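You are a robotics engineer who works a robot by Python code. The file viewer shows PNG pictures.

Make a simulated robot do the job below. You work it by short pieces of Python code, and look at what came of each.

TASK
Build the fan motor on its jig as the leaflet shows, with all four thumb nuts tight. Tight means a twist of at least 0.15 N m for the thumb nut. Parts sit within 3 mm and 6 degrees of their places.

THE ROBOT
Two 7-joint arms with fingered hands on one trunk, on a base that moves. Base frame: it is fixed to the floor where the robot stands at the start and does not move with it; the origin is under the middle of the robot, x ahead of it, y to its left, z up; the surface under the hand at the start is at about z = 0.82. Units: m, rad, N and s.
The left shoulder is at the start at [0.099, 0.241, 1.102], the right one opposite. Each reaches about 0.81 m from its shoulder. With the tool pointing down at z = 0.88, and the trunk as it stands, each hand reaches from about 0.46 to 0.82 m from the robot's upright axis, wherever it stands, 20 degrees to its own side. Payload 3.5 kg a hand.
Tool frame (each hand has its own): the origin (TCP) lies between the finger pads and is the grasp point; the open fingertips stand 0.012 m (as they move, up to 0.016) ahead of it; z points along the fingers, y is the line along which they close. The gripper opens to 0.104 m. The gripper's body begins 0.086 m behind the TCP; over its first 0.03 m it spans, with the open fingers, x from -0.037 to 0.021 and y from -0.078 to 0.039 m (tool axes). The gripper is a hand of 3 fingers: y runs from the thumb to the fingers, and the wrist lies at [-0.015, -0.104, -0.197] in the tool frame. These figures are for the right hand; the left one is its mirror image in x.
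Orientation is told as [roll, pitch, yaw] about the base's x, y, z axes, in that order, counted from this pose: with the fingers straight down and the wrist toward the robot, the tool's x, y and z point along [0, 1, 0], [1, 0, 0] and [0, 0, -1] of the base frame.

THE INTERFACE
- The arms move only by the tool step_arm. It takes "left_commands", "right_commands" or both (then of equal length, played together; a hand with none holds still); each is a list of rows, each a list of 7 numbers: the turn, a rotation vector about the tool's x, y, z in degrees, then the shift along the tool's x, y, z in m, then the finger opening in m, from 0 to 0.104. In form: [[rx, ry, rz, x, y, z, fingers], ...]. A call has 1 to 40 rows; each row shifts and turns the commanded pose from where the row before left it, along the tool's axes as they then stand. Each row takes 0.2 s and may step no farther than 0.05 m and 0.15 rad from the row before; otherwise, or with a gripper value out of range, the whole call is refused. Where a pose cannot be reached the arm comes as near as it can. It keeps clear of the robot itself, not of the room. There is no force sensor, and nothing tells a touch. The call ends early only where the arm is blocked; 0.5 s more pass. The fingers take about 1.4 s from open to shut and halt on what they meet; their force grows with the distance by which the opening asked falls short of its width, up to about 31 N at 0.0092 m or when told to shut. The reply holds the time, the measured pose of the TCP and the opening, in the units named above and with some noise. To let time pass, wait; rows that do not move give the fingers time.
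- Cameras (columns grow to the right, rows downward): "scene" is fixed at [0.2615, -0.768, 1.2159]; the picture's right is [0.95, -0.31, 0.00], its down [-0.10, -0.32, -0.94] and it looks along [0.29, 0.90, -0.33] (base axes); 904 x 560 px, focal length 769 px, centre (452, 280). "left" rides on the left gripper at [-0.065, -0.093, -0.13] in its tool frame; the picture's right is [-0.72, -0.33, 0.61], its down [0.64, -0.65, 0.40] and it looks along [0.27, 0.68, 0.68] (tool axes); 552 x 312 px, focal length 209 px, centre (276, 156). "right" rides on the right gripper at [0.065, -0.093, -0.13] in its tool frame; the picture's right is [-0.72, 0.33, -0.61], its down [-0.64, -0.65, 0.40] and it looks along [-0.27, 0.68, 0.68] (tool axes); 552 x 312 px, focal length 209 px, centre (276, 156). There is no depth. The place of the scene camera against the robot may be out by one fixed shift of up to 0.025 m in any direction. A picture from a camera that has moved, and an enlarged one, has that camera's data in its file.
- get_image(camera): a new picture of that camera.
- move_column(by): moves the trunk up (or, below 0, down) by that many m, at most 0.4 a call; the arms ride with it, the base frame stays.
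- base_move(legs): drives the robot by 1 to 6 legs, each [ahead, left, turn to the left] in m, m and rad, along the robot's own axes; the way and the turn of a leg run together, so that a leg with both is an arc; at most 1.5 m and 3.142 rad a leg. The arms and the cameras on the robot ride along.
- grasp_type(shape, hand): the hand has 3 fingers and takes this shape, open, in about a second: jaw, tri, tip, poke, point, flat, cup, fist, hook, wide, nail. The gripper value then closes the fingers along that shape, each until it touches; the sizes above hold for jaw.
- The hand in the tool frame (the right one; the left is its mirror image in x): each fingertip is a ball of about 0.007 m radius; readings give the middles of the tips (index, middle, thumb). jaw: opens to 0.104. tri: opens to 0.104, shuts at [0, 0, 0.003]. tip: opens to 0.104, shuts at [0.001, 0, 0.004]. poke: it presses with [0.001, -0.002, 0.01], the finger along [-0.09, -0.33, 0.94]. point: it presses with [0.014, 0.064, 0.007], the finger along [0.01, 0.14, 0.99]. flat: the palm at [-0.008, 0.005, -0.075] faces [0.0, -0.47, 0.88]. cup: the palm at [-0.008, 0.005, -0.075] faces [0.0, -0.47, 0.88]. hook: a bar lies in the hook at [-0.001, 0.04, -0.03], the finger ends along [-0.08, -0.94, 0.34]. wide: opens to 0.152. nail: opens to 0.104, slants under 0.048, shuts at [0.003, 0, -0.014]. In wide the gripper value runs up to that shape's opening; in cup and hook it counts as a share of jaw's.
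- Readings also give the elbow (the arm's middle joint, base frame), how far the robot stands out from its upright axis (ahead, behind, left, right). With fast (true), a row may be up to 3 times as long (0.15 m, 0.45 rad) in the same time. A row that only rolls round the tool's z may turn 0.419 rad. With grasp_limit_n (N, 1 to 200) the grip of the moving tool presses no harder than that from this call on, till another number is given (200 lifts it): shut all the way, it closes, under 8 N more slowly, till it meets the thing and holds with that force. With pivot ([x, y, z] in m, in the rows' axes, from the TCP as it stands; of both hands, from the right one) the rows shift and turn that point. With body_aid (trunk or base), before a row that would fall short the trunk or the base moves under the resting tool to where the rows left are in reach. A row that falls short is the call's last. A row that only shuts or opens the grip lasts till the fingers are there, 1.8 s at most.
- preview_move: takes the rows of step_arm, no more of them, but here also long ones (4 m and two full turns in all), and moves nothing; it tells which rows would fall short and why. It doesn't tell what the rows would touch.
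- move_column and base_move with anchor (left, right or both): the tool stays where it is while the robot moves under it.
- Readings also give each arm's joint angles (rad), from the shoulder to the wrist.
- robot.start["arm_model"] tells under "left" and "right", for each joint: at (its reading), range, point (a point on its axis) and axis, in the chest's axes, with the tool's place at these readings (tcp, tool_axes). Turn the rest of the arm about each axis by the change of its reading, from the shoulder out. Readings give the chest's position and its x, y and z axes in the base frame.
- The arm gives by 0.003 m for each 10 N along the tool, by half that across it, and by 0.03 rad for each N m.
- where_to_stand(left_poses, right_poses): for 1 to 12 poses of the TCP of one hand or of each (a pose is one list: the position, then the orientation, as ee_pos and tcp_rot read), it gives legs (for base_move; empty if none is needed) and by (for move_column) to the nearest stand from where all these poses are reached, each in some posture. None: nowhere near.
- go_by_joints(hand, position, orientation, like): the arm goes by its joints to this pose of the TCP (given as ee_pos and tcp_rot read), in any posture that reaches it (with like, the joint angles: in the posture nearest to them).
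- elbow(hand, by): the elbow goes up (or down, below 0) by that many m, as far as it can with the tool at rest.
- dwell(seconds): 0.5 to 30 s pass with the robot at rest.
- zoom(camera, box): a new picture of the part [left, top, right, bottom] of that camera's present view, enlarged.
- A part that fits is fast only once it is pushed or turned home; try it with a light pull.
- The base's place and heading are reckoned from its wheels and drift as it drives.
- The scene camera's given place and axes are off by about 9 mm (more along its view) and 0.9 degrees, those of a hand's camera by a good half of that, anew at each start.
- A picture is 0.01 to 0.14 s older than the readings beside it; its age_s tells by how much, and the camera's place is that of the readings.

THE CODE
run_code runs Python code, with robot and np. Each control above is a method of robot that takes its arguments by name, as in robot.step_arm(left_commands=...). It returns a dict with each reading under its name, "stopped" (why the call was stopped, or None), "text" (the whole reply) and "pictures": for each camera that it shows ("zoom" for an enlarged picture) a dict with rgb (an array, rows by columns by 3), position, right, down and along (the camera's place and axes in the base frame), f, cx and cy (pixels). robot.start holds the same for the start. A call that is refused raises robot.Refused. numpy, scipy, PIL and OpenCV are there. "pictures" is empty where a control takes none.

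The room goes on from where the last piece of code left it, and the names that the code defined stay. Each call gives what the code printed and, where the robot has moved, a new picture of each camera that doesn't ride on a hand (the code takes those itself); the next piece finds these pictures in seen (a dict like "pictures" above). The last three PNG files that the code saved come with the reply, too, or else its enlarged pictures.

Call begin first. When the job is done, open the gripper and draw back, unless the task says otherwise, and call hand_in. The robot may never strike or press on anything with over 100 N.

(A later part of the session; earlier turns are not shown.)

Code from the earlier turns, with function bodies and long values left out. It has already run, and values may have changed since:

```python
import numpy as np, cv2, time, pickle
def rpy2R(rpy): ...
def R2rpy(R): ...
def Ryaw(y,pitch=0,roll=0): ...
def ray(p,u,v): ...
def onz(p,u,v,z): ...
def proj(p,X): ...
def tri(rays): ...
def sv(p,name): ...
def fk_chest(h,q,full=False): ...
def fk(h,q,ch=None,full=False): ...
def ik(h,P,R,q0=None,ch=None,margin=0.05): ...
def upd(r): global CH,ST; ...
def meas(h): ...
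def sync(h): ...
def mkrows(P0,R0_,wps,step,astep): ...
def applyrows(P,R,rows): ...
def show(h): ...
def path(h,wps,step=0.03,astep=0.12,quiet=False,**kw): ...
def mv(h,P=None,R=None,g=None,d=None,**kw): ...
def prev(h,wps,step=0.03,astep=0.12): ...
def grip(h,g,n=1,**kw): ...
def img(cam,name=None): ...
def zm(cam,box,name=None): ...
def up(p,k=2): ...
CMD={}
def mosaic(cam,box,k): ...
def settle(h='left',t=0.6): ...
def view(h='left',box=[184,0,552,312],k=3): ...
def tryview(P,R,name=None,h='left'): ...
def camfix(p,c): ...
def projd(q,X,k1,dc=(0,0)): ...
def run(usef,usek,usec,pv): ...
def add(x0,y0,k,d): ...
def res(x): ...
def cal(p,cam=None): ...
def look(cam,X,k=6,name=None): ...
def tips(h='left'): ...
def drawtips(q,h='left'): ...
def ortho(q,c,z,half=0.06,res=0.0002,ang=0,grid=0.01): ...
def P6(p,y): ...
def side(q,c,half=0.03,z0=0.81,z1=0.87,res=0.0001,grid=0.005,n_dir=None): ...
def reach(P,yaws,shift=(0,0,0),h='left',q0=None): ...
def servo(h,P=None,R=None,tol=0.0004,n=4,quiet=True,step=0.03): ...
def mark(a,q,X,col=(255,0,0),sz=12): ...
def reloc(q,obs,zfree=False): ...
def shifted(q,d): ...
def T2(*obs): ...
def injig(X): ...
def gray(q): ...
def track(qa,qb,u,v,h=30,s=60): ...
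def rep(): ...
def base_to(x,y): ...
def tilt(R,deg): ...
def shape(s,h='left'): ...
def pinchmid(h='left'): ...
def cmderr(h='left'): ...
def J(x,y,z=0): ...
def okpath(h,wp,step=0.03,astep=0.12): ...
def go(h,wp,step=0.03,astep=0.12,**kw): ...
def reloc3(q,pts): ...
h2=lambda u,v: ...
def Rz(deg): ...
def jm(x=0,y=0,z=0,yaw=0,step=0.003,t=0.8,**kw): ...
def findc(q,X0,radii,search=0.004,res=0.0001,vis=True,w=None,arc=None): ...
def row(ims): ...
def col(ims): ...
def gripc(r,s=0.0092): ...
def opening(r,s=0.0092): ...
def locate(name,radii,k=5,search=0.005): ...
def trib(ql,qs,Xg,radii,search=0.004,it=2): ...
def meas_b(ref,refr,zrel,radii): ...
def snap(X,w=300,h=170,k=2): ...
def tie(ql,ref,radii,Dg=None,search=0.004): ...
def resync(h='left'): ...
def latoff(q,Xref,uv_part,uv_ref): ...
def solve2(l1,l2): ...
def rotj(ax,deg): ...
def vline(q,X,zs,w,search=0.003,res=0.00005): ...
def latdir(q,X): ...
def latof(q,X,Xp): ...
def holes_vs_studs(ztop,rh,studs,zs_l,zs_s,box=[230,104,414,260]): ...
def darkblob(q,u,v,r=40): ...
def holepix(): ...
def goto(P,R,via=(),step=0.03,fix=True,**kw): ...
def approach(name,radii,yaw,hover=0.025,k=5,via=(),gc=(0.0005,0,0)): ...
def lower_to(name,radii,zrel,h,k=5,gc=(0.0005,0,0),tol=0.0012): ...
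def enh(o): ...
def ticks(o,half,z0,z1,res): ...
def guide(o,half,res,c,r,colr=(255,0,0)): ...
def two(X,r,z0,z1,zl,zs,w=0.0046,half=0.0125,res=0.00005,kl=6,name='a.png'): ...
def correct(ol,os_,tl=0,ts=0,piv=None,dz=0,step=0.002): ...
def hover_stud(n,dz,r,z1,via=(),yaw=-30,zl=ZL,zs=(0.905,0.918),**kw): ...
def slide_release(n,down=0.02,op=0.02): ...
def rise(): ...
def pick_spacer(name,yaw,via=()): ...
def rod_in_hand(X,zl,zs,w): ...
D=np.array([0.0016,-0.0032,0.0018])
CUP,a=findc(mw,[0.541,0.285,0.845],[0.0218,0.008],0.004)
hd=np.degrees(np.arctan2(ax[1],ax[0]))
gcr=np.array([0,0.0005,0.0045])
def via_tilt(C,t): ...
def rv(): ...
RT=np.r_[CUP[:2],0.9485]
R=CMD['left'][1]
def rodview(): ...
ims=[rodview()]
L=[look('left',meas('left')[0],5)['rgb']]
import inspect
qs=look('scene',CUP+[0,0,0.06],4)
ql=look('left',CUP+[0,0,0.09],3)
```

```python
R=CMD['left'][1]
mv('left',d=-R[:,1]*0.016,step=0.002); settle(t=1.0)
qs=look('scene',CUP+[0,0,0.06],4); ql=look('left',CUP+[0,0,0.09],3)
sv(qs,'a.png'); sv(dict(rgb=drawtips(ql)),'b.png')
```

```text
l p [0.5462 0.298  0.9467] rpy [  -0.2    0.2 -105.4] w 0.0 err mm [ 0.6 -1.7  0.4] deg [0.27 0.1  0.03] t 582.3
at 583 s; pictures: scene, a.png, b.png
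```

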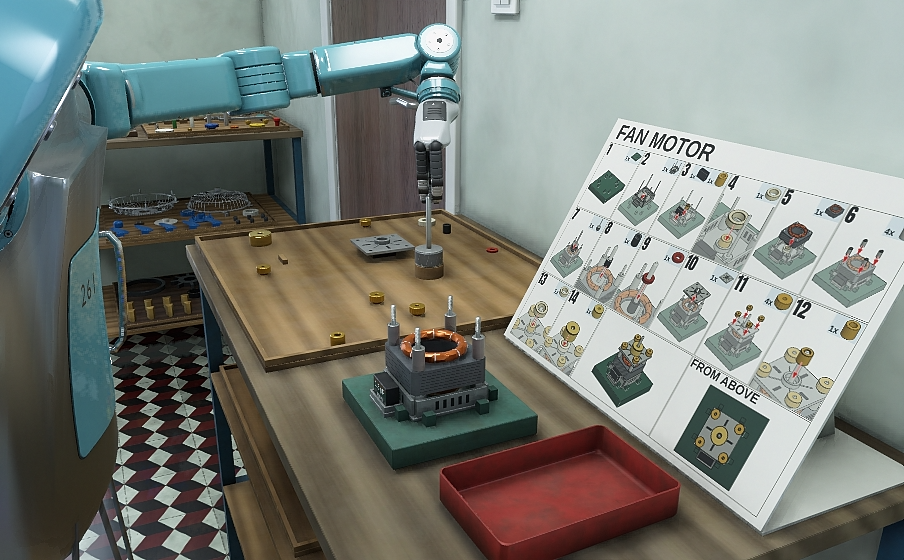

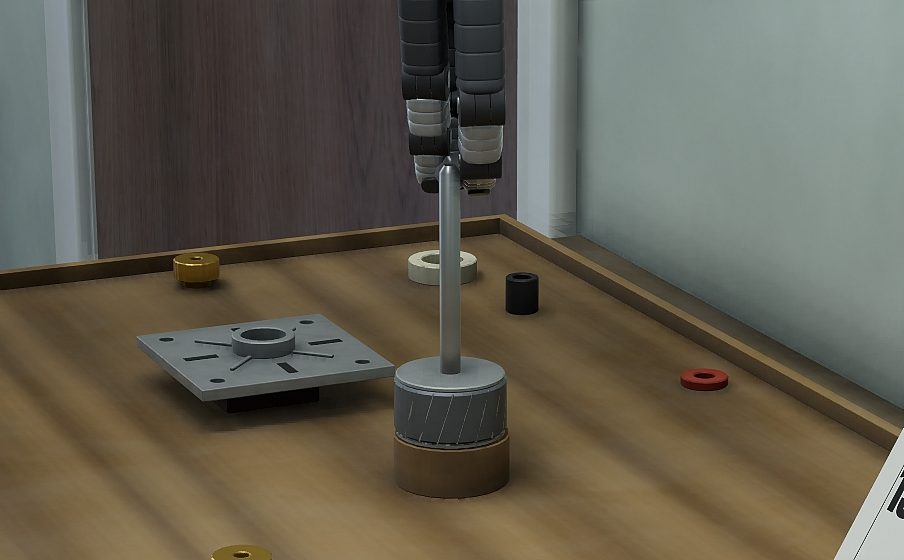

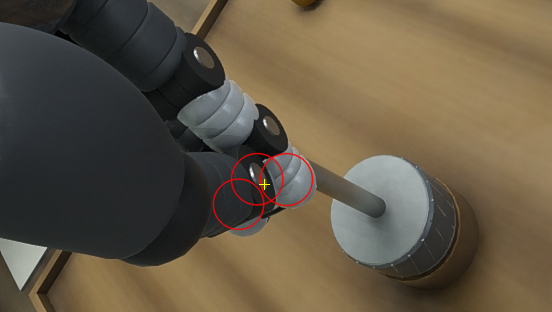

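```python
R=CMD['left'][1]
mv('left',d=-R[:,1]*0.012,step=0.004,quiet=True); mv('left',d=[0,0,0.08],step=0.012); grip('left',0.04)
am=robot.start['arm_model']['left']
print(am)
print(ST['left_joint angles'],ST['left_elbow'],ST['chest position'],ST['chest axes'],ST['trunk travel left (down, up)'],ST['stands out'])
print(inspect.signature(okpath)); 
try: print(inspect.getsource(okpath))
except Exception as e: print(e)
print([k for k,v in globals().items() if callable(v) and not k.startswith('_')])
```

```text
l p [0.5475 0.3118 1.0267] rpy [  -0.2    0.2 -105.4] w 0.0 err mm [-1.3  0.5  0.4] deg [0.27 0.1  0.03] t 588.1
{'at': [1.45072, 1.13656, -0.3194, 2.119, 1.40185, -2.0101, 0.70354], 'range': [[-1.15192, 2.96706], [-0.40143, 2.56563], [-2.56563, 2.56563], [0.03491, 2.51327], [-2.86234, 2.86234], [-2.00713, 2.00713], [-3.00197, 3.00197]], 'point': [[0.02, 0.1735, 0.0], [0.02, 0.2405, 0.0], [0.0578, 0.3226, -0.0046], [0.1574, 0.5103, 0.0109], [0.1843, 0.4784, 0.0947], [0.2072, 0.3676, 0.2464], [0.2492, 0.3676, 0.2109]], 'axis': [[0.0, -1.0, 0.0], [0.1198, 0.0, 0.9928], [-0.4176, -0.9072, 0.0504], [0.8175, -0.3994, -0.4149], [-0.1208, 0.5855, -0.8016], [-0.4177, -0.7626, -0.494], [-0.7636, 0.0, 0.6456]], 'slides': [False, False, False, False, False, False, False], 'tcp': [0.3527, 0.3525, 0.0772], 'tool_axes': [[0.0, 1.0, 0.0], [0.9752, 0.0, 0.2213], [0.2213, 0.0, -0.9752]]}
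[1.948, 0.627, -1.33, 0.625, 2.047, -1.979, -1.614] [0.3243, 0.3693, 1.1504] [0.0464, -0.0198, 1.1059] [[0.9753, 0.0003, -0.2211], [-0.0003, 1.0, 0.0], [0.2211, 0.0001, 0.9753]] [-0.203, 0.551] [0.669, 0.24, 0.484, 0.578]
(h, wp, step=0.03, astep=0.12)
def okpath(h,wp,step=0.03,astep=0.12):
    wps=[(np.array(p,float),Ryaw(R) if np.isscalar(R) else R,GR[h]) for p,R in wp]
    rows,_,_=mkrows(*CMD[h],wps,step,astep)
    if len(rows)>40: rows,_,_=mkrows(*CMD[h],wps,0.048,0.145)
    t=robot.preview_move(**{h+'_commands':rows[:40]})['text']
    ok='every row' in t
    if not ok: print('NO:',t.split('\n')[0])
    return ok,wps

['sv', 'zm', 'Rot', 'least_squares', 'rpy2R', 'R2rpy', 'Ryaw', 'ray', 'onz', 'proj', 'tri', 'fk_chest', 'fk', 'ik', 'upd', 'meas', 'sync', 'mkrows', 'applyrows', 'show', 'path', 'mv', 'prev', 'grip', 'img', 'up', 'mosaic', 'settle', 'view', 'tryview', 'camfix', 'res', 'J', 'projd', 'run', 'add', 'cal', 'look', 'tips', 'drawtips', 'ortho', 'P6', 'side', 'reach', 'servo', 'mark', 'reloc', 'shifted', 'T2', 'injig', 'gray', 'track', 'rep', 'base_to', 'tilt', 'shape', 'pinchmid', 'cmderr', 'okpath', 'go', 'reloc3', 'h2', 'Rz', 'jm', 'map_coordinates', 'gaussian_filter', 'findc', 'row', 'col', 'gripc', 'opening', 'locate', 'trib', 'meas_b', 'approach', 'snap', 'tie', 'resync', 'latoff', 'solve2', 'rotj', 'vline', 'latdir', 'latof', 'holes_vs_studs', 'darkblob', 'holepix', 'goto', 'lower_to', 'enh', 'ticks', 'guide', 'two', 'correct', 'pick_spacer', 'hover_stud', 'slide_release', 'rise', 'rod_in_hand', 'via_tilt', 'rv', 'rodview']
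at 589 s; pictures: scene
```

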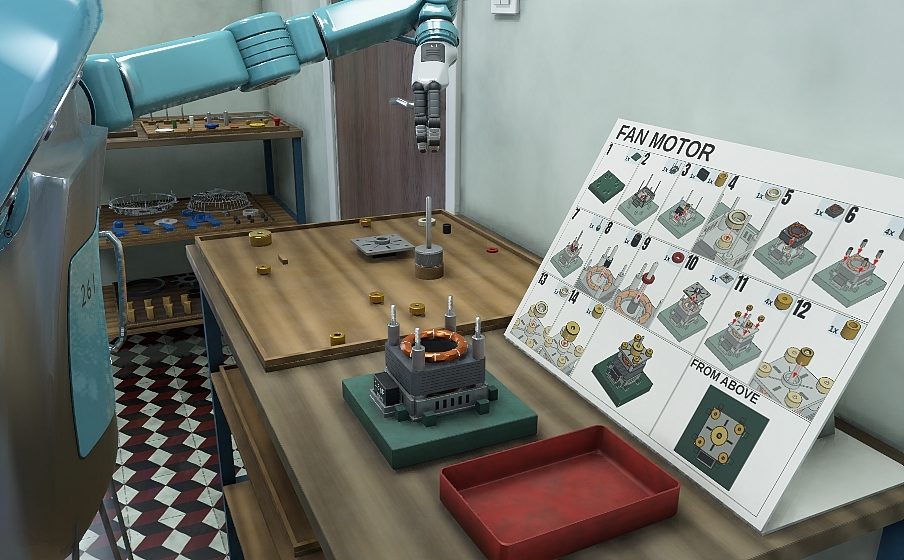

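```python
print(np.round(Ryaw(-90),2), np.round(tilt(Ryaw(-90),90),2), np.round(tilt(Ryaw(0),90),2))
```

```text
[[ 1.  0.  0.]
 [ 0. -1.  0.]
 [ 0.  0. -1.]] [[ 0.  0.  1.]
 [ 0. -1.  0.]
 [ 1.  0. -0.]] [[ 0.  1.  0.]
 [ 0.  0.  1.]
 [ 1.  0. -0.]]
at 589 s; pictures: none, as the robot has not moved
```

```python
def Rside(phi,lean,sgn=-1):
    # tool z points toward azimuth phi, 'lean' deg from straight down; sgn -1: camera on top
    return tilt(Ryaw(phi+90),-lean) if sgn<0 else tilt(Ryaw(phi-90),lean)
print(np.round(Rside(0,90),2))
CH=(np.array(ST['chest position']),np.array(ST['chest axes']).T)
print(fk('left',ST['left_joint angles'])[0],meas('left')[0])
r=fk('left',ST['left_joint angles'],full=True); print(len(r), r[2])
rng=np.random.default_rng(0)
seeds=[[1.6,1.0,-1.0,1.9,1.5,-1.6,0.5],[0.3,0.5,-0.5,1.8,0,0,0],[0.3,0.5,-0.5,1.8,1.5,-0.5,-1.5],[0.5,1.0,-1.0,1.8,-1.5,0.5,1.5]]
for nm,P,phis in (('cup',[0.5428,0.2813,0.934],[-90,-60,-40,-20,0]),('jig',[0.438,-0.118,0.958],[-120,-100,-80,-60,-40])):
    for phi in phis:
        for s in seeds:
            q,e=ik('left',np.array(P),Rside(phi,88),q0=s,margin=0.1)
            if e<0.001:
                pts=fk('left',q,full=True)[2]
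                print(nm,phi,np.round(q,2),'elbow',np.round(pts[3],2),'wrist',np.round(pts[5],2))
```

```text
[[-0.  0.  1.]
 [ 0.  1. -0.]
 [-1.  0. -0.]]
[0.5469 0.3119 1.026 ] [0.5474 0.3118 1.0268]
3 [[0.0659 0.1537 1.1015]
 [0.0658 0.2207 1.1015]
 [0.1382 0.2738 1.1127]
 [0.3223 0.3751 1.1482]
 [0.4087 0.4047 1.1687]
 [0.5898 0.4078 1.2235]
 [0.5809 0.376  1.1795]]
cup -90 [ 0.55  0.72  0.02  1.37  2.12 -1.09  0.2 ] elbow [0.17 0.42 0.9 ] wrist [0.44 0.48 0.93]
cup -90 [ 0.57  0.6   0.16  1.37  1.95 -1.2   0.27] elbow [0.18 0.4  0.88] wrist [0.44 0.48 0.93]
cup -90 [ 0.59  0.91 -0.26  1.37  2.45 -0.93  0.04] elbow [0.16 0.45 0.93] wrist [0.44 0.48 0.93]
cup -90 [ 0.79  1.11 -0.73  1.37 -0.23  0.82  2.9 ] elbow [0.16 0.48 0.99] wrist [0.44 0.48 0.93]
cup -60 [ 0.65  1.35 -0.89  1.91  1.64  0.35  1.15] elbow [0.12 0.51 1.03] wrist [0.35 0.4  0.93]
cup -60 [ 0.18  0.61  0.18  1.91  1.44 -0.5   0.81] elbow [0.08 0.4  0.86] wrist [0.35 0.4  0.93]
cup -60 [ 0.18  1.06 -0.18  1.91  2.76 -0.02 -0.2 ] elbow [0.09 0.48 0.95] wrist [0.35 0.4  0.93]
cup -60 [ 0.18  1.07 -0.19  1.91 -0.22  0.02  2.78] elbow [0.09 0.48 0.95] wrist [0.35 0.4  0.93]
cup -40 [ 0.89  1.32 -1.23  2.14  2.39  0.84  0.4 ] elbow [0.13 0.51 1.03] wrist [0.32 0.33 0.93]
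cup -40 [ 0.18  0.12  0.32  2.14  0.64 -0.65  1.14] elbow [0.08 0.27 0.8 ] wrist [0.32 0.33 0.93]
cup -40 [ 0.11  0.87 -0.15  2.14  2.76  0.5  -0.41] elbow [0.07 0.45 0.9 ] wrist [0.32 0.33 0.93]
cup -40 [ 0.1   0.8  -0.1   2.14 -0.28 -0.48  2.59] elbow [0.07 0.43 0.89] wrist [0.32 0.33 0.93]
cup -20 [ 0.22 -0.3   0.3   2.21  0.02 -0.58  1.24] elbow [0.09 0.14 0.81] wrist [0.32 0.25 0.93]
cup -20 [ 0.22 -0.3   0.3   2.21  0.02 -0.58  1.24] elbow [0.09 0.14 0.81] wrist [0.32 0.25 0.93]
cup -20 [ 0.14  0.2  -0.01  2.21  2.66  0.71 -0.99] elbow [0.07 0.28 0.8 ] wrist [0.32 0.25 0.93]
cup -20 [ 0.15  0.31 -0.07  2.21 -0.54 -0.77  2.3 ] elbow [0.07 0.31 0.81] wrist [0.32 0.25 0.93]
cup 0 [ 0.63  0.7  -0.84  2.13 -0.78 -1.66  2.9 ] elbow [0.18 0.4  0.88] wrist [0.35 0.18 0.93]
cup 0 [ 0.24 -0.01 -0.15  2.13  2.08  0.96 -0.76] elbow [0.1  0.21 0.8 ] wrist [0.35 0.18 0.93]
cup 0 [ 0.22 -0.3   0.03  2.13  2.07  0.68 -0.97] elbow [0.09 0.13 0.81] wrist [0.35 0.18 0.93]
cup 0 [ 0.22 -0.17 -0.05  2.13 -1.08 -0.8   2.27] elbow [0.09 0.17 0.8 ] wrist [0.35 0.18 0.93]
jig -120 [ 0.86  0.33 -0.8   1.7   1.78 -0.68  0.57] elbow [0.26 0.3  0.88] wrist [0.45 0.11 0.95]
jig -120 [ 0.73  0.17 -0.57  1.7   1.58 -0.9   0.6 ] elbow [0.23 0.26 0.85] wrist [0.45 0.11 0.95]
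jig -120 [ 0.83  0.3  -0.75  1.7   1.73 -0.72  0.58] elbow [0.25 0.29 0.87] wrist [0.45 0.11 0.95]
jig -120 [ 1.35  0.53 -1.48  1.7  -0.2   0.28  2.9 ] elbow [0.31 0.35 0.99] wrist [0.45 0.11 0.95]
jig -100 [ 0.55  0.2  -0.63  2.    0.94 -0.65  1.11] elbow [0.18 0.27 0.83] wrist [0.37 0.09 0.95]
jig -100 [ 0.49  0.11 -0.54  2.    0.96 -0.74  1.  ] elbow [0.17 0.24 0.82] wrist [0.37 0.09 0.95]
jig -100 [ 0.39 -0.09 -0.37  2.    0.94 -0.94  0.81] elbow [0.14 0.18 0.81] wrist [0.37 0.09 0.95]
jig -100 [ 1.09  0.56 -1.29  2.    0.01 -0.26  2.51] elbow [0.28 0.36 0.93] wrist [0.37 0.09 0.95]
jig -80 [ 0.21 -0.14 -0.53  2.17  0.31 -0.73  1.18] elbow [0.09 0.16 0.8 ] wrist [0.3  0.06 0.95]
jig -80 [ 0.16 -0.22 -0.49  2.17  0.37 -0.77  1.05] elbow [0.07 0.14 0.81] wrist [0.3  0.06 0.95]
jig -80 [ 0.9   0.44 -1.24  2.17  2.76  0.77 -0.49] elbow [0.25 0.33 0.89] wrist [0.3  0.06 0.95]
jig -80 [ 0.62  0.31 -0.96  2.17 -0.18 -0.69  2.2 ] elbow [0.19 0.29 0.84] wrist [0.3  0.06 0.95]
jig -60 [ 0.23 -0.08 -0.85  2.16 -0.67 -0.79  2.02] elbow [0.09 0.18 0.8 ] wrist [0.25 0.   0.95]
jig -60 [ 0.01 -0.3  -0.7   2.16 -0.48 -0.6   1.58] elbow [0.03 0.11 0.82] wrist [0.25 0.   0.95]
jig -60 [ 0.14 -0.17 -0.78  2.16  2.53  0.7  -1.28] elbow [0.06 0.15 0.81] wrist [0.25 0.   0.95]
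jig -60 [ 0.2  -0.1  -0.83  2.16 -0.65 -0.76  1.97] elbow [0.08 0.17 0.8 ] wrist [0.25 0.   0.95]
jig -40 [ 0.82 -0.   -1.43  2.   -0.92 -1.66  2.69] elbow [0.24 0.19 0.85] wrist [ 0.22 -0.07  0.95]
jig -40 [ 0.1  -0.3  -0.95  2.    1.82  0.91 -0.82] elbow [0.05 0.11 0.82] wrist [ 0.22 -0.07  0.95]
jig -40 [ 0.1  -0.3  -0.95  2.    1.83  0.91 -0.82] elbow [0.05 0.11 0.82] wrist [ 0.22 -0.07  0.95]
jig -40 [ 0.11 -0.3  -0.96  2.   -1.31 -0.92  2.33] elbow [0.05 0.11 0.82] wrist [ 0.22 -0.07  0.95]
at 589 s; pictures: none, as the robot has not moved
```

```python
qn=ST['left_joint angles']
for lean in (75,85):
  for nm,P,phis in (('cup',[0.5428,0.2813,0.934],[-20,0,20,40,60]),('jig',[0.438,-0.118,0.958],[-60,-40,-20,0,20])):
    for phi in phis:
        out=[]
        for s in [qn,[1.6,1.0,-1.0,1.9,1.5,-1.6,0.5],[1.6,1.2,-1.5,1.5,2.3,-0.8,-1.5]]:
            q,e=ik('left',np.array(P),Rside(phi,lean,1),q0=s,margin=0.1)
            if e<0.001:
                pts=fk('left',q,full=True)[2]
                print(lean,nm,phi,np.round(q,2),'elbow',np.round(pts[3],2),'wrist',np.round(pts[5],2))
```

```text
75 cup -20 [ 0.44  0.96 -0.05  1.75  2.09 -0.96 -2.47] elbow [0.13 0.47 0.94] wrist [0.4  0.44 1.  ]
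75 cup -20 [ 1.48  1.39 -1.55  1.75 -0.09  0.63 -0.02] elbow [0.14 0.51 1.08] wrist [0.4  0.44 1.  ]
75 cup -20 [ 0.82  1.33 -0.76  1.75  2.73 -0.67 -2.9 ] elbow [0.13 0.51 1.04] wrist [0.4  0.44 1.  ]
75 cup 0 [ 0.62  1.4  -0.66  2.06  2.19 -0.09 -2.3 ] elbow [0.11 0.52 1.05] wrist [0.36 0.39 1.  ]
75 cup 0 [ 1.2   1.46 -1.29  2.06  0.48  0.06 -0.54] elbow [0.12 0.52 1.07] wrist [0.36 0.39 1.  ]
75 cup 0 [ 1.83  1.45 -1.97  2.06  1.12  0.12 -1.14] elbow [0.13 0.52 1.09] wrist [0.36 0.39 1.  ]
75 cup 20 [ 0.34  1.06 -0.26  2.26  0.3  -0.6  -0.62] elbow [0.11 0.48 0.95] wrist [0.33 0.32 1.  ]
75 cup 20 [ 1.    1.36 -1.1   2.26 -0.15 -0.57  0.1 ] elbow [0.14 0.51 1.05] wrist [0.33 0.32 1.  ]
75 cup 20 [ 0.26  0.71 -0.01  2.26  0.58 -0.76 -1.17] elbow [0.1  0.42 0.87] wrist [0.33 0.32 1.  ]
75 cup 40 [ 1.12  1.13 -1.21  2.32 -0.16 -1.18  0.08] elbow [0.19 0.48 1.01] wrist [0.33 0.24 1.  ]
75 cup 40 [ 1.28  1.15 -1.41  2.32 -0.17 -1.19  0.17] elbow [0.2  0.48 1.03] wrist [0.33 0.24 1.  ]
75 cup 40 [ 1.07  1.12 -1.16  2.32 -0.16 -1.17  0.06] elbow [0.19 0.48 1.01] wrist [0.33 0.24 1.  ]
75 cup 60 [ 1.37  0.88 -1.47  2.2  -0.14 -1.69  0.21] elbow [0.26 0.43 1.02] wrist [0.36 0.17 1.  ]
75 cup 60 [ 1.54  0.88 -1.67  2.2  -0.07 -1.71  0.33] elbow [0.27 0.43 1.05] wrist [0.36 0.17 1.  ]
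75 cup 60 [ 1.35  0.88 -1.45  2.2  -0.14 -1.69  0.2 ] elbow [0.26 0.43 1.01] wrist [0.36 0.17 1.  ]
75 jig -60 [ 1.09  0.41 -0.95  1.84  1.83 -0.85 -2.19] elbow [0.3  0.32 0.93] wrist [0.44 0.1  1.02]
75 jig -60 [ 1.15  0.44 -1.02  1.84  1.89 -0.78 -2.21] elbow [0.3  0.33 0.94] wrist [0.44 0.1  1.02]
75 jig -60 [ 1.35  0.52 -1.27  1.84  2.14 -0.6  -2.35] elbow [0.32 0.35 0.99] wrist [0.44 0.1  1.02]
75 jig -40 [ 0.99  0.42 -0.97  2.11  1.05 -0.7  -1.47] elbow [0.28 0.32 0.91] wrist [0.36 0.08 1.02]
75 jig -40 [ 1.54  0.57 -1.57  2.11  0.59 -0.27 -0.67] elbow [0.33 0.36 1.03] wrist [0.36 0.08 1.02]
75 jig -40 [ 1.17  0.51 -1.17  2.11  1.   -0.53 -1.29] elbow [0.3  0.34 0.95] wrist [0.36 0.08 1.02]
75 jig -20 [ 0.81  0.22 -0.96  2.25  0.32 -0.98 -1.03] elbow [0.24 0.26 0.86] wrist [0.3  0.04 1.02]
75 jig -20 [ 1.4   0.43 -1.5   2.25  0.08 -0.85 -0.24] elbow [0.33 0.32 0.99] wrist [0.3  0.04 1.02]
75 jig -20 [ 0.92  0.29 -1.06  2.25  0.28 -0.94 -0.87] elbow [0.27 0.28 0.88] wrist [0.3  0.04 1.02]
75 jig 0 [ 1.15  0.16 -1.39  2.23 -0.17 -1.36 -0.32] elbow [0.31 0.24 0.93] wrist [ 0.25 -0.01  1.02]
75 jig 0 [ 1.64  0.16 -1.75  2.23 -0.05 -1.41  0.2 ] elbow [0.36 0.24 1.05] wrist [ 0.25 -0.01  1.02]
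75 jig 0 [ 1.11  0.15 -1.35  2.23 -0.17 -1.35 -0.37] elbow [0.3  0.24 0.91] wrist [ 0.25 -0.01  1.02]
75 jig 20 [ 1.52 -0.09 -1.68  2.04 -0.08 -1.82  0.16] elbow [0.35 0.17 1.02] wrist [ 0.23 -0.08  1.02]
75 jig 20 [ 1.85 -0.16 -1.88  2.04  0.21 -1.8   0.53] elbow [0.36 0.15 1.11] wrist [ 0.23 -0.08  1.02]
75 jig 20 [ 1.33 -0.08 -1.56  2.04 -0.24 -1.79 -0.05] elbow [0.33 0.17 0.97] wrist [ 0.23 -0.08  1.02]
85 cup -20 [ 0.38  0.7   0.17  1.72  1.99 -1.1  -2.61] elbow [0.13 0.42 0.88] wrist [0.4  0.45 0.97]
85 cup -20 [ 1.27  1.38 -1.42  1.72  0.17  0.68 -0.41] elbow [0.14 0.51 1.06] wrist [0.4  0.45 0.97]
85 cup -20 [ 0.38  1.06 -0.17  1.72  2.46 -0.79 -2.9 ] elbow [0.12 0.48 0.96] wrist [0.4  0.45 0.97]
85 cup 0 [ 1.45  1.45 -1.68  2.04  1.3   0.31 -1.5 ] elbow [0.13 0.52 1.08] wrist [0.35 0.39 0.97]
85 cup 0 [ 0.68  1.41 -0.84  2.04  1.06  0.2  -1.32] elbow [0.11 0.52 1.05] wrist [0.35 0.39 0.97]
85 cup 0 [ 1.45  1.45 -1.68  2.04  1.3   0.31 -1.5 ] elbow [0.13 0.52 1.08] wrist [0.35 0.39 0.97]
85 cup 20 [ 0.19  0.87 -0.14  2.24  0.18 -0.47 -0.83] elbow [0.09 0.45 0.9 ] wrist [0.32 0.31 0.97]
85 cup 20 [ 1.06  1.35 -1.3   2.24 -0.62 -0.64  0.38] elbow [0.14 0.51 1.05] wrist [0.32 0.31 0.97]
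85 cup 20 [ 1.47  1.35 -1.74  2.24  2.46  0.69 -2.65] elbow [0.15 0.51 1.07] wrist [0.32 0.31 0.97]
85 cup 40 [ 1.19  1.12 -1.42  2.29 -0.44 -1.22  0.17] elbow [0.2  0.48 1.01] wrist [0.33 0.24 0.97]
85 cup 40 [ 1.27  1.12 -1.52  2.29 -0.43 -1.24  0.2 ] elbow [0.2  0.48 1.02] wrist [0.33 0.24 0.97]
85 cup 40 [ 1.48  1.12 -1.76  2.29  2.72  1.28 -2.85] elbow [0.21 0.48 1.05] wrist [0.33 0.24 0.97]
85 cup 60 [ 1.42  0.84 -1.64  2.16 -0.31 -1.75  0.21] elbow [0.27 0.43 1.02] wrist [0.35 0.16 0.97]
85 cup 60 [ 1.57  0.83 -1.82  2.16 -0.24 -1.78  0.32] elbow [0.28 0.42 1.04] wrist [0.35 0.16 0.97]
85 cup 60 [ 1.34  0.84 -1.55  2.16 -0.35 -1.73  0.16] elbow [0.27 0.43 1.  ] wrist [0.35 0.16 0.97]
85 jig -60 [ 0.98  0.41 -0.91  1.83  1.94 -0.78 -2.47] elbow [0.28 0.32 0.91] wrist [0.43 0.1  0.99]
85 jig -60 [ 0.97  0.4  -0.89  1.83  1.93 -0.79 -2.46] elbow [0.27 0.32 0.9 ] wrist [0.43 0.1  0.99]
85 jig -60 [ 1.16  0.51 -1.15  1.83  2.19 -0.61 -2.62] elbow [0.3  0.34 0.95] wrist [0.43 0.1  0.99]
85 jig -40 [ 0.86  0.42 -0.94  2.11  1.08 -0.54 -1.72] elbow [0.25 0.32 0.88] wrist [0.36 0.09 0.99]
85 jig -40 [ 1.33  0.58 -1.47  2.11  0.32 -0.19 -0.68] elbow [0.31 0.36 0.99] wrist [0.36 0.09 0.99]
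85 jig -40 [ 1.01  0.5  -1.1   2.11  1.   -0.4  -1.54] elbow [0.27 0.34 0.91] wrist [0.36 0.09 0.99]
85 jig -20 [ 0.57  0.16 -0.86  2.24  0.28 -0.81 -1.35] elbow [0.19 0.25 0.83] wrist [0.29 0.05 0.99]
85 jig -20 [ 1.29  0.44 -1.53  2.24 -0.23 -0.78 -0.22] elbow [0.32 0.32 0.96] wrist [0.29 0.05 0.99]
85 jig -20 [ 1.75  0.37 -1.96  2.24  2.72  0.94 -2.78] elbow [0.36 0.3  1.08] wrist [0.29 0.05 0.99]
85 jig 0 [ 1.09  0.19 -1.46  2.2  -0.41 -1.27 -0.34] elbow [0.3  0.25 0.91] wrist [ 0.24 -0.01  0.99]
85 jig 0 [ 1.64  0.13 -1.89  2.2  -0.27 -1.47  0.22] elbow [0.36 0.23 1.05] wrist [ 0.24 -0.01  0.99]
85 jig 20 [ 1.41 -0.09 -1.73  2.01 -0.34 -1.82  0.02] elbow [0.34 0.17 0.99] wrist [ 0.22 -0.09  0.99]
85 jig 20 [ 1.88 -0.23 -2.01  2.01  0.11 -1.88  0.55] elbow [0.35 0.13 1.11] wrist [ 0.22 -0.09  0.99]
at 589 s; pictures: none, as the robot has not moved
```

```python
P1=np.array([0.50,0.26,1.03])
wp=[([0.53,0.30,1.04],Rside(0,30,1)),([0.51,0.28,1.04],Rside(15,60,1)),(P1,Rside(28,85,1))]
resync(); go('left',wp,step=0.03); settle()
print(ST['left_joint angles'],ST['left_elbow'],ST['chest position'])
sv(img('left'),'a.png')
```

```text
NO: left hand would fall short: row 14, 15 (row 14: joint 4 at its end (1 is at the shoulder); short by 0.004 m and 0.07 rad; the last pose is in reach with the trunk moved by 0.05 m; with body_aid the robot looks for a place from which the rows are in reach)
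Traceback (most recent call last):
  File "code115", line 3, in <module>
    resync(); go('left',wp,step=0.03); settle()
              ~~^^^^^^^^^^^^^^^^^^^^^
  File "code40", line 14, in go
    if not ok: raise RuntimeError('not reachable')
               ^^^^^^^^^^^^^^^^^^^^^^^^^^^^^^^^^^^
RuntimeError: not reachable
at 589 s; pictures: scene
```

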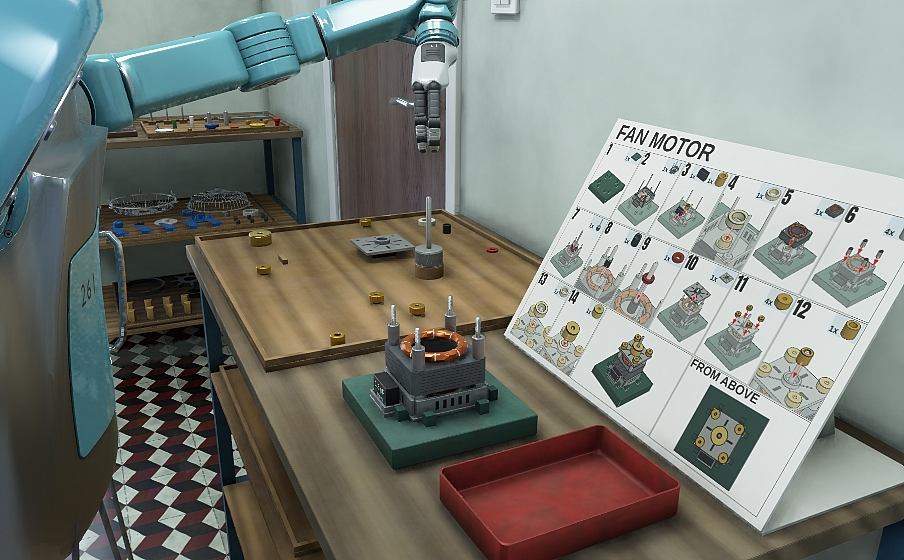

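```python
q=[1.2,1.3,-1.4,2.2,-0.4,-0.7,0.2]
for P,phi in (([0.5428,0.2813,0.934],25),([0.5428,0.2813,1.0],25),([0.55,0.27,1.055],20),([0.55,0.15,1.055],10),([0.50,0.0,1.055],-5),([0.438,-0.118,1.055],-12),([0.438,-0.118,0.955],-12)):
    q,e=ik('left',np.array(P),Rside(phi,85,1),q0=q,margin=0.05); pts=fk('left',q,full=True)[2]
    print(P,phi,round(e,4),np.round(q,2),'elbow',np.round(pts[3],2),'wrist',np.round(pts[5],2))
wp=[([0.55,0.30,1.03],Rside(0,30,1)),([0.55,0.29,1.02],Rside(15,60,1)),([0.5428,0.2813,1.0],Rside(25,85,1))]
resync(); go('left',wp,step=0.03); settle()
print(ST['left_joint angles'],ST['left_elbow'],ST['chest position'])
sv(img('left'),'a.png')
```

```text
[0.5428, 0.2813, 0.934] 25 0.0 [ 1.14  1.3  -1.39  2.27 -0.55 -0.79  0.31] elbow [0.15 0.5  1.04] wrist [0.32 0.29 0.97]
[0.5428, 0.2813, 1.0] 25 0.0 [ 1.31  1.36 -1.33  2.36 -0.24 -0.78  0.12] elbow [0.15 0.51 1.07] wrist [0.32 0.29 1.03]
[0.55, 0.27, 1.055] 20 0.0 [ 1.48  1.39 -1.29  2.35  0.08 -0.66 -0.07] elbow [0.15 0.51 1.08] wrist [0.33 0.3  1.09]
[0.55, 0.15, 1.055] 10 0.0 [ 1.53  1.08 -1.33  2.36  0.1  -0.8  -0.14] elbow [0.23 0.47 1.06] wrist [0.34 0.22 1.09]
[0.5, 0.0, 1.055] -5 0.0 [ 1.56  0.72 -1.39  2.39  0.1  -0.93 -0.18] elbow [0.31 0.4  1.05] wrist [0.31 0.12 1.09]
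[0.438, -0.118, 1.055] -12 0.0 [ 1.57  0.31 -1.45  2.33  0.04 -1.16 -0.18] elbow [0.35 0.29 1.04] wrist [0.27 0.02 1.09]
[0.438, -0.118, 0.955] -12 0.0 [ 1.33  0.35 -1.62  2.24 -0.32 -1.03 -0.12] elbow [0.33 0.3  0.97] wrist [0.27 0.02 0.99]
l p [0.5432 0.2804 0.9985] rpy [ 85.1   0.3 -65.3] w 0.0378 err mm [ 0.4 -0.9 -1.5] deg [ 0.32 -0.01 -0.32] t 592.7
[1.304, 1.363, -1.333, 2.354, -0.241, -0.775, 0.119] [0.1483, 0.5092, 1.0663] [0.0461, -0.0198, 1.1068]
at 593 s; pictures: scene, a.png
```

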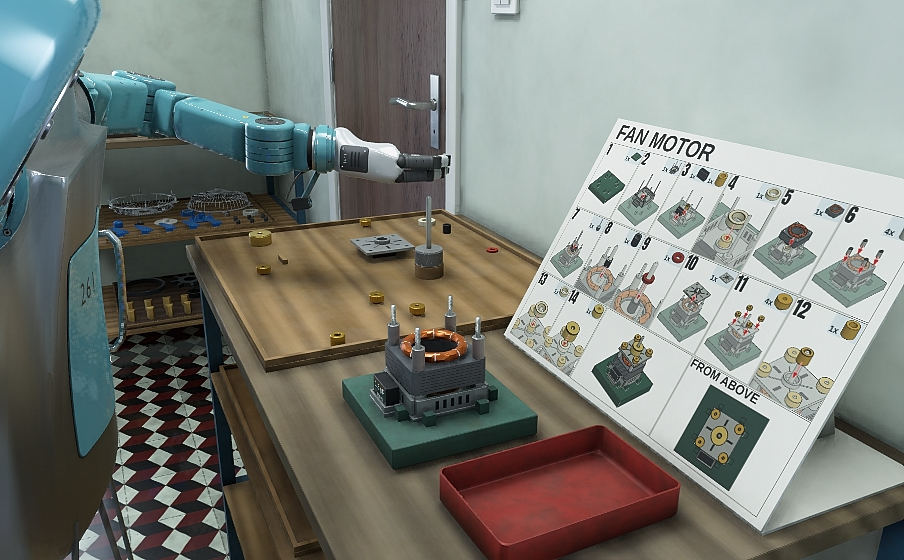

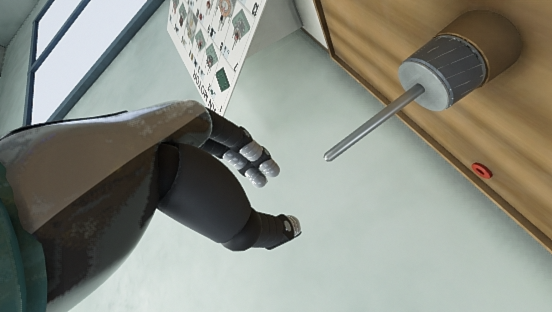

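```python
mv('left',d=[0,0,-0.04],step=0.01); settle()
def sideviews(k=3):
    qs=look('scene',CUP+[0,0,0.075],5); ql=look('left',CUP+D+[0,0,0.085],k)
    sv(dict(rgb=drawtips(shifted(qs,D) if False else qs)),'a.png'); sv(dict(rgb=drawtips(ql)),'b.png'); return qs,ql
qs,ql=sideviews()
Xs=np.r_[CUP[:2],0.92]
s1,_=vline(qs,Xs,(0.90,0.935),0.0078,0.004); s2,_=vline(ql,Xs+D,(0.91,0.935),0.0078,0.004)
print(s1,s2,latdir(qs,Xs),latdir(ql,Xs+D)); print(ST['left_fingertips'],meas('left')[0])
```

```text
l p [0.5462 0.281  0.9578] rpy [ 85.1   0.5 -65.2] w 0.0378 err mm [ 3.4 -0.3 -2.2] deg [ 0.45  0.12 -0.2 ] t 594.4
-0.000625 7.500000000000001e-05 [ 0.964  -0.2658] [-0.1922 -0.9814]
[[-0.0061, 0.0272, 0.0037], [0.0107, 0.0268, 0.0039], [0.0, -0.0279, 0.0031]] [0.5462 0.281  0.9581]
at 595 s; pictures: scene, a.png, b.png
```

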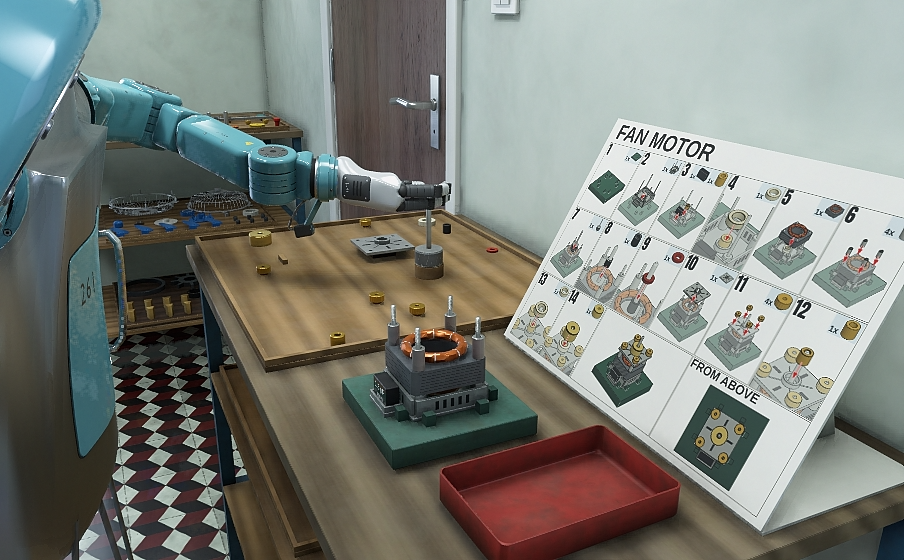

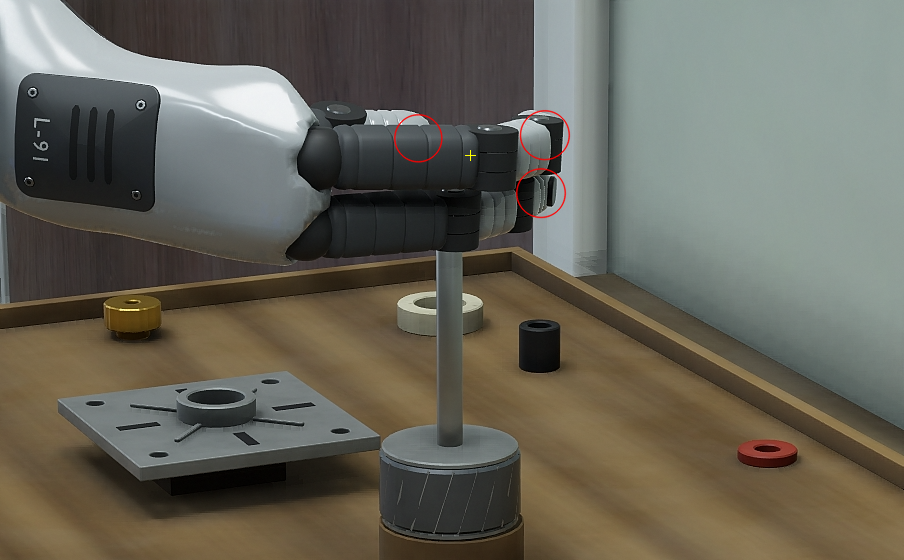

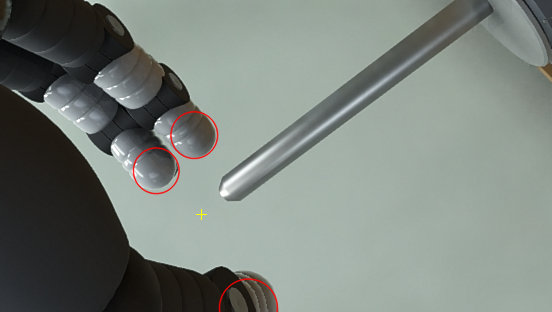

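```python
RS=Rside(25,85,1)
goto(np.array([0.5395,0.2801,0.945]),RS,step=0.008)
goto(np.array([0.5395,0.2801,0.932]),RS,step=0.006)
grip('left',0.018); settle()
def shaft_in_hand(X0,zs,zl,k=4):
    qs=look('scene',np.r_[X0[:2],zs[1]],6); P,R=meas('left'); ql=look('left',P-[0,0,0.015],k)
    Xs=np.r_[X0[:2],zs[0]]
    s1,_=vline(qs,Xs,zs,0.0078,0.004); s2,_=vline(ql,Xs+D,zl,0.0078,0.004)
    o=np.linalg.solve(np.array([latdir(qs,Xs),latdir(ql,Xs+D)]),[s1,s2]); X=np.r_[Xs[:2]+o+D[:2],P[2]]
    print('shaft in tool mm',np.round(R.T@(X-P)*1000,1),'world',np.round(X-D,4),ST['left_fingertips'],ST['left_grip_width'])
    sv(dict(rgb=drawtips(qs)),'a.png'); sv(dict(rgb=drawtips(ql)),'b.png'); return qs,ql
qs,ql=shaft_in_hand(CUP,(0.88,0.90),(0.90,0.915))
```

```text
l p [0.5394 0.2806 0.9446] rpy [ 85.1   0.5 -65.2] w 0.0378 err mm [-2.1 -0.6  2.3] deg [ 0.45  0.12 -0.2 ] t 597.4
l p [0.5396 0.2792 0.9321] rpy [ 85.1   0.5 -65.2] w 0.0378 err mm [ 0.1 -0.9  0.1] deg [ 0.45  0.12 -0.2 ] t 598.9
shaft in tool mm [ 0.2 -0.4  2.6] world [0.5402 0.2838 0.9304] [[-0.0056, 0.016, 0.004], [0.0111, 0.0152, 0.0043], [0.0002, -0.0168, 0.0025]] 0.0173
at 601 s; pictures: scene, a.png, b.png
```

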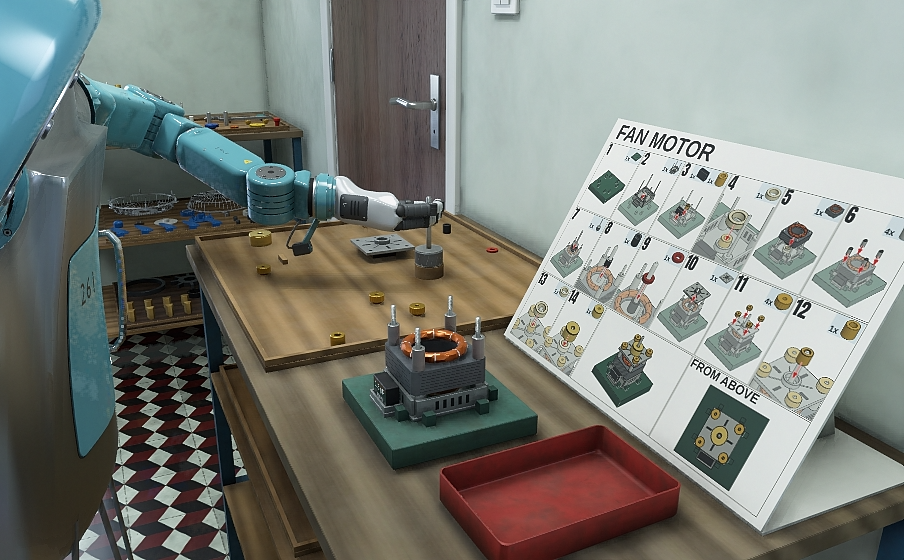

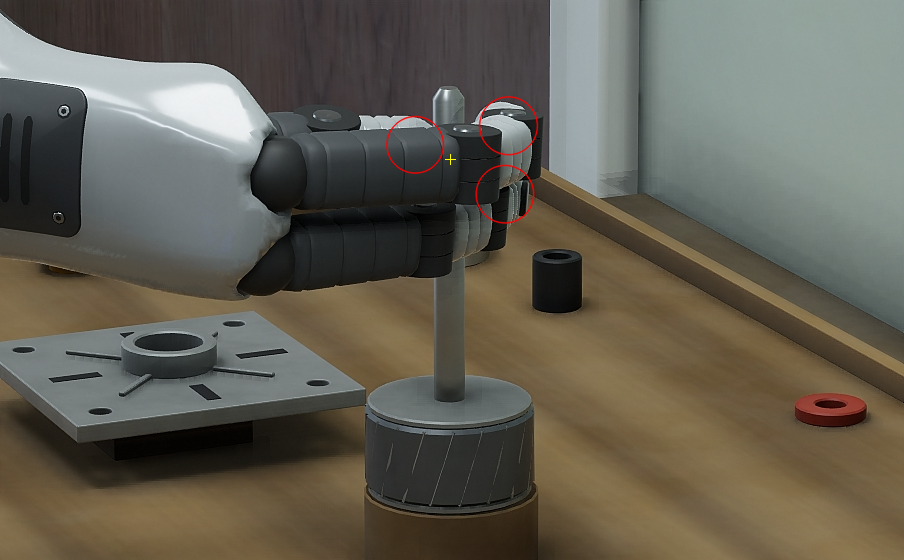

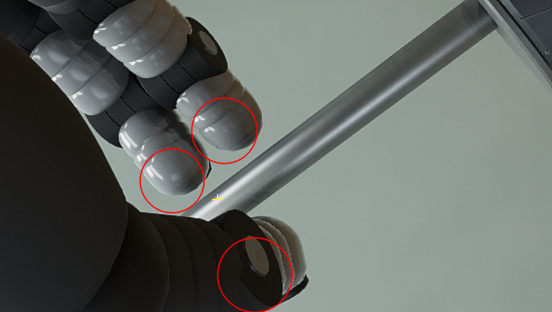

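```python
grip('left',0.0,grasp_limit_n=10); settle(t=1.0)
qs,ql=shaft_in_hand(CUP,(0.88,0.90),(0.90,0.915)); a0=ql['rgb']; s0=side(qs,CUP,0.025,0.83,0.96,0.0002)
mv('left',d=[0,0,0.006],step=0.002); settle(t=2.0)
qs,ql=shaft_in_hand(CUP,(0.885,0.905),(0.905,0.92)); s1=side(qs,CUP,0.025,0.83,0.96,0.0002)
sv(row([s0,s1]),'a.png'); sv(row([a0,ql['rgb']]),'b.png')
```

```text
shaft in tool mm [ 0.  -1.1  0.6] world [0.54   0.2838 0.9312] [[-0.006, 0.0075, 0.0036], [0.0104, 0.0067, 0.0023], [-0.0005, -0.0116, 0.0035]] 0.0019
l p [0.5394 0.2798 0.9361] rpy [ 85.    0.4 -65.1] w 0.0019 err mm [-0.1 -0.3 -1.9] deg [ 0.38  0.14 -0.15] t 603.6
shaft in tool mm [ 0.2 -0.7  2.4] world [0.5398 0.2847 0.9345] [[-0.006, 0.0075, 0.0036], [0.0104, 0.0067, 0.0023], [0.0001, -0.0103, 0.0032]] 0.0019
at 606 s; pictures: scene, a.png, b.png
```

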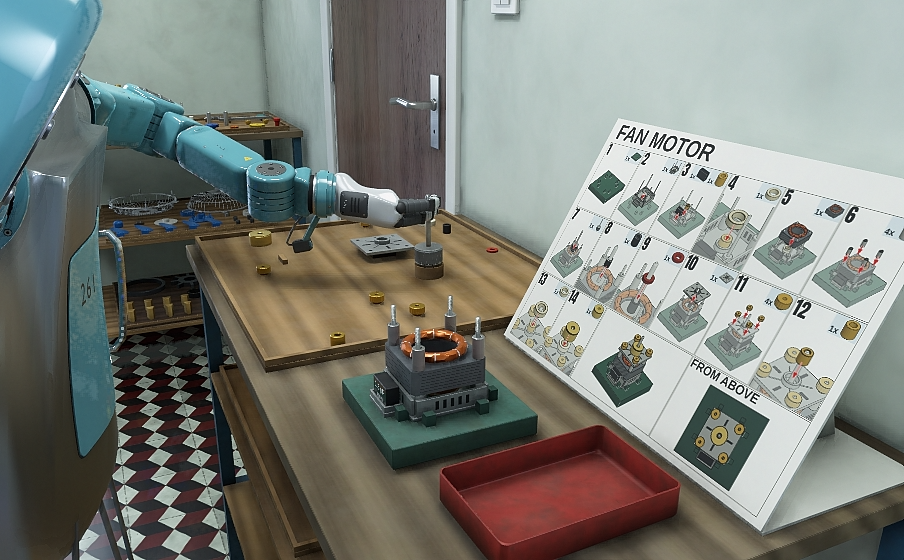

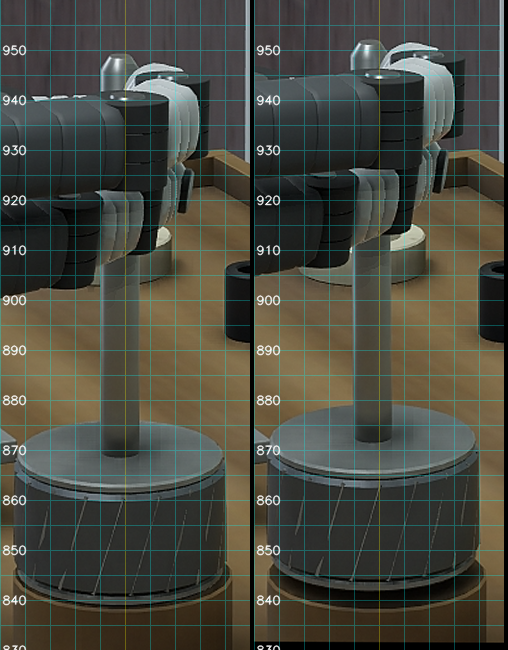

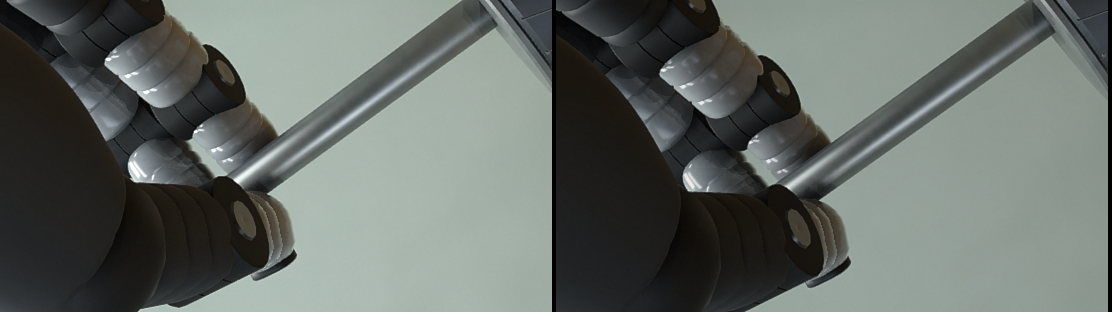

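```python
mv('left',d=[0,0,0.004],step=0.002); settle(t=1.0)
qs,ql=shaft_in_hand(CUP,(0.89,0.908),(0.91,0.925)); s0=side(qs,CUP,0.025,0.83,0.97,0.0002); a0=ql['rgb']
for i in range(3):
    mv('left',d=[0,0,0.006],step=0.006,quiet=True); mv('left',d=[0,0,-0.006],step=0.006,quiet=True)
settle(t=10)
qs,ql=shaft_in_hand(CUP,(0.89,0.908),(0.91,0.925)); s1=side(qs,CUP,0.025,0.83,0.97,0.0002)
sv(row([s0,s1]),'a.png'); sv(row([a0,ql['rgb']]),'b.png')
```

```text
l p [0.5413 0.2786 0.9417] rpy [ 85.1   0.4 -65.1] w 0.0019 err mm [ 1.8 -1.5 -0.3] deg [ 0.4   0.09 -0.15] t 606.5
shaft in tool mm [ 0.1 -2.3  1.1] world [0.5396 0.2843 0.9396] [[-0.0073, 0.0072, 0.0052], [0.0108, 0.0071, 0.0042], [0.0001, -0.0103, 0.0032]] 0.0004
shaft in tool mm [ 0.5 -0.8  5.5] world [0.5448 0.2853 0.9391] [[-0.0048, 0.0025, 0.0038], [0.0112, 0.0029, 0.0026], [0.0011, -0.0037, 0.0019]] 0.0002
at 621 s; pictures: scene, a.png, b.png
```

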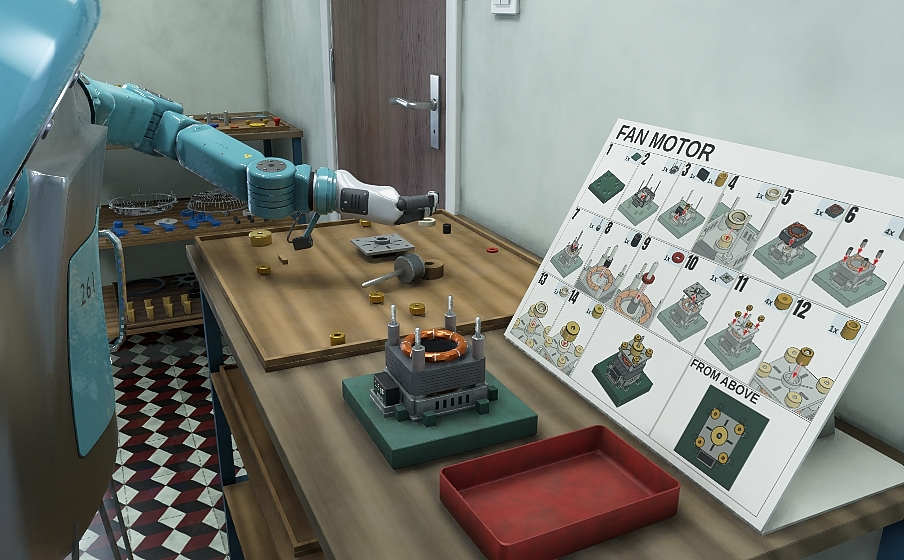

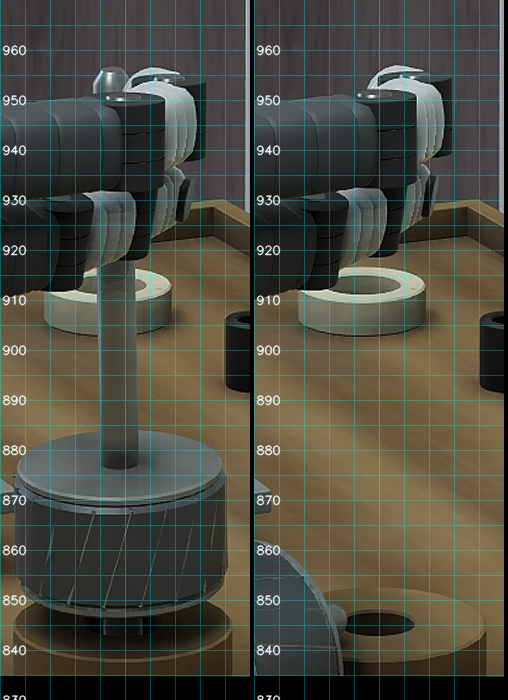

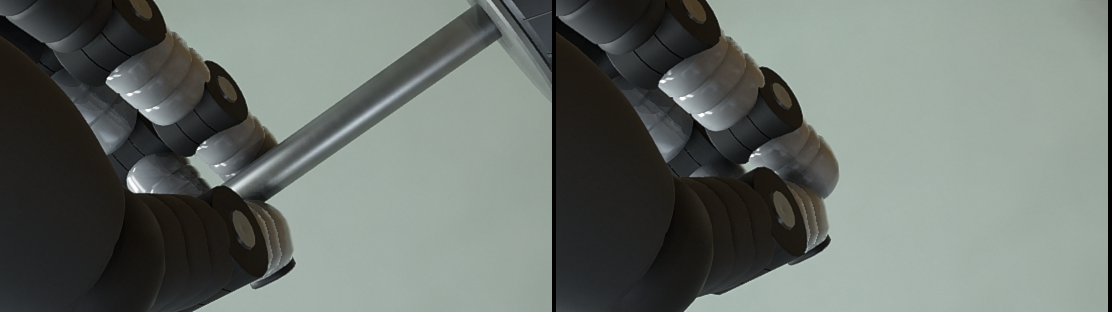

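```python
mv('left',d=[0,0,0.07],step=0.015); 
wp=[([0.55,0.29,1.02],Rside(15,60,1)),([0.54,0.28,1.02],Rside(10,30,1)),([0.52,0.27,1.0],Ryaw(-80))]
go('left',wp,step=0.03); shape('tri'); settle()
qs=look('scene',np.array([0.48,0.27,0.84]),4); sv(qs,'a.png')
ql=cal(img('left'),'left'); sv(up(ql,2),'b.png')
print(ST['left_joint angles'],ST['left_elbow'],ST['left_fingertips'])
print(hd,gcr)
```

```text
l p [0.5404 0.2789 1.0121] rpy [ 85.    0.4 -65.1] w 0.0002 err mm [ 0.9 -1.2  0.1] deg [ 0.38  0.14 -0.15] t 622.7
l p [0.5206 0.2694 0.9972] rpy [ -0.2   0.1 -80.5] w 0.0002 err mm [ 0.6 -0.6 -2.8] deg [ 0.07  0.25 -0.5 ] t 625.9
[1.836, 0.965, -1.321, 1.37, 2.068, -1.485, -0.944] [0.261, 0.4532, 1.1191] [[-0.0095, 0.0576, 0.003], [0.0098, 0.0587, 0.0037], [0.0003, -0.059, 0.0017]]
51.23365440381439 [0.     0.0005 0.0045]
at 627 s; pictures: scene, a.png, b.png
```

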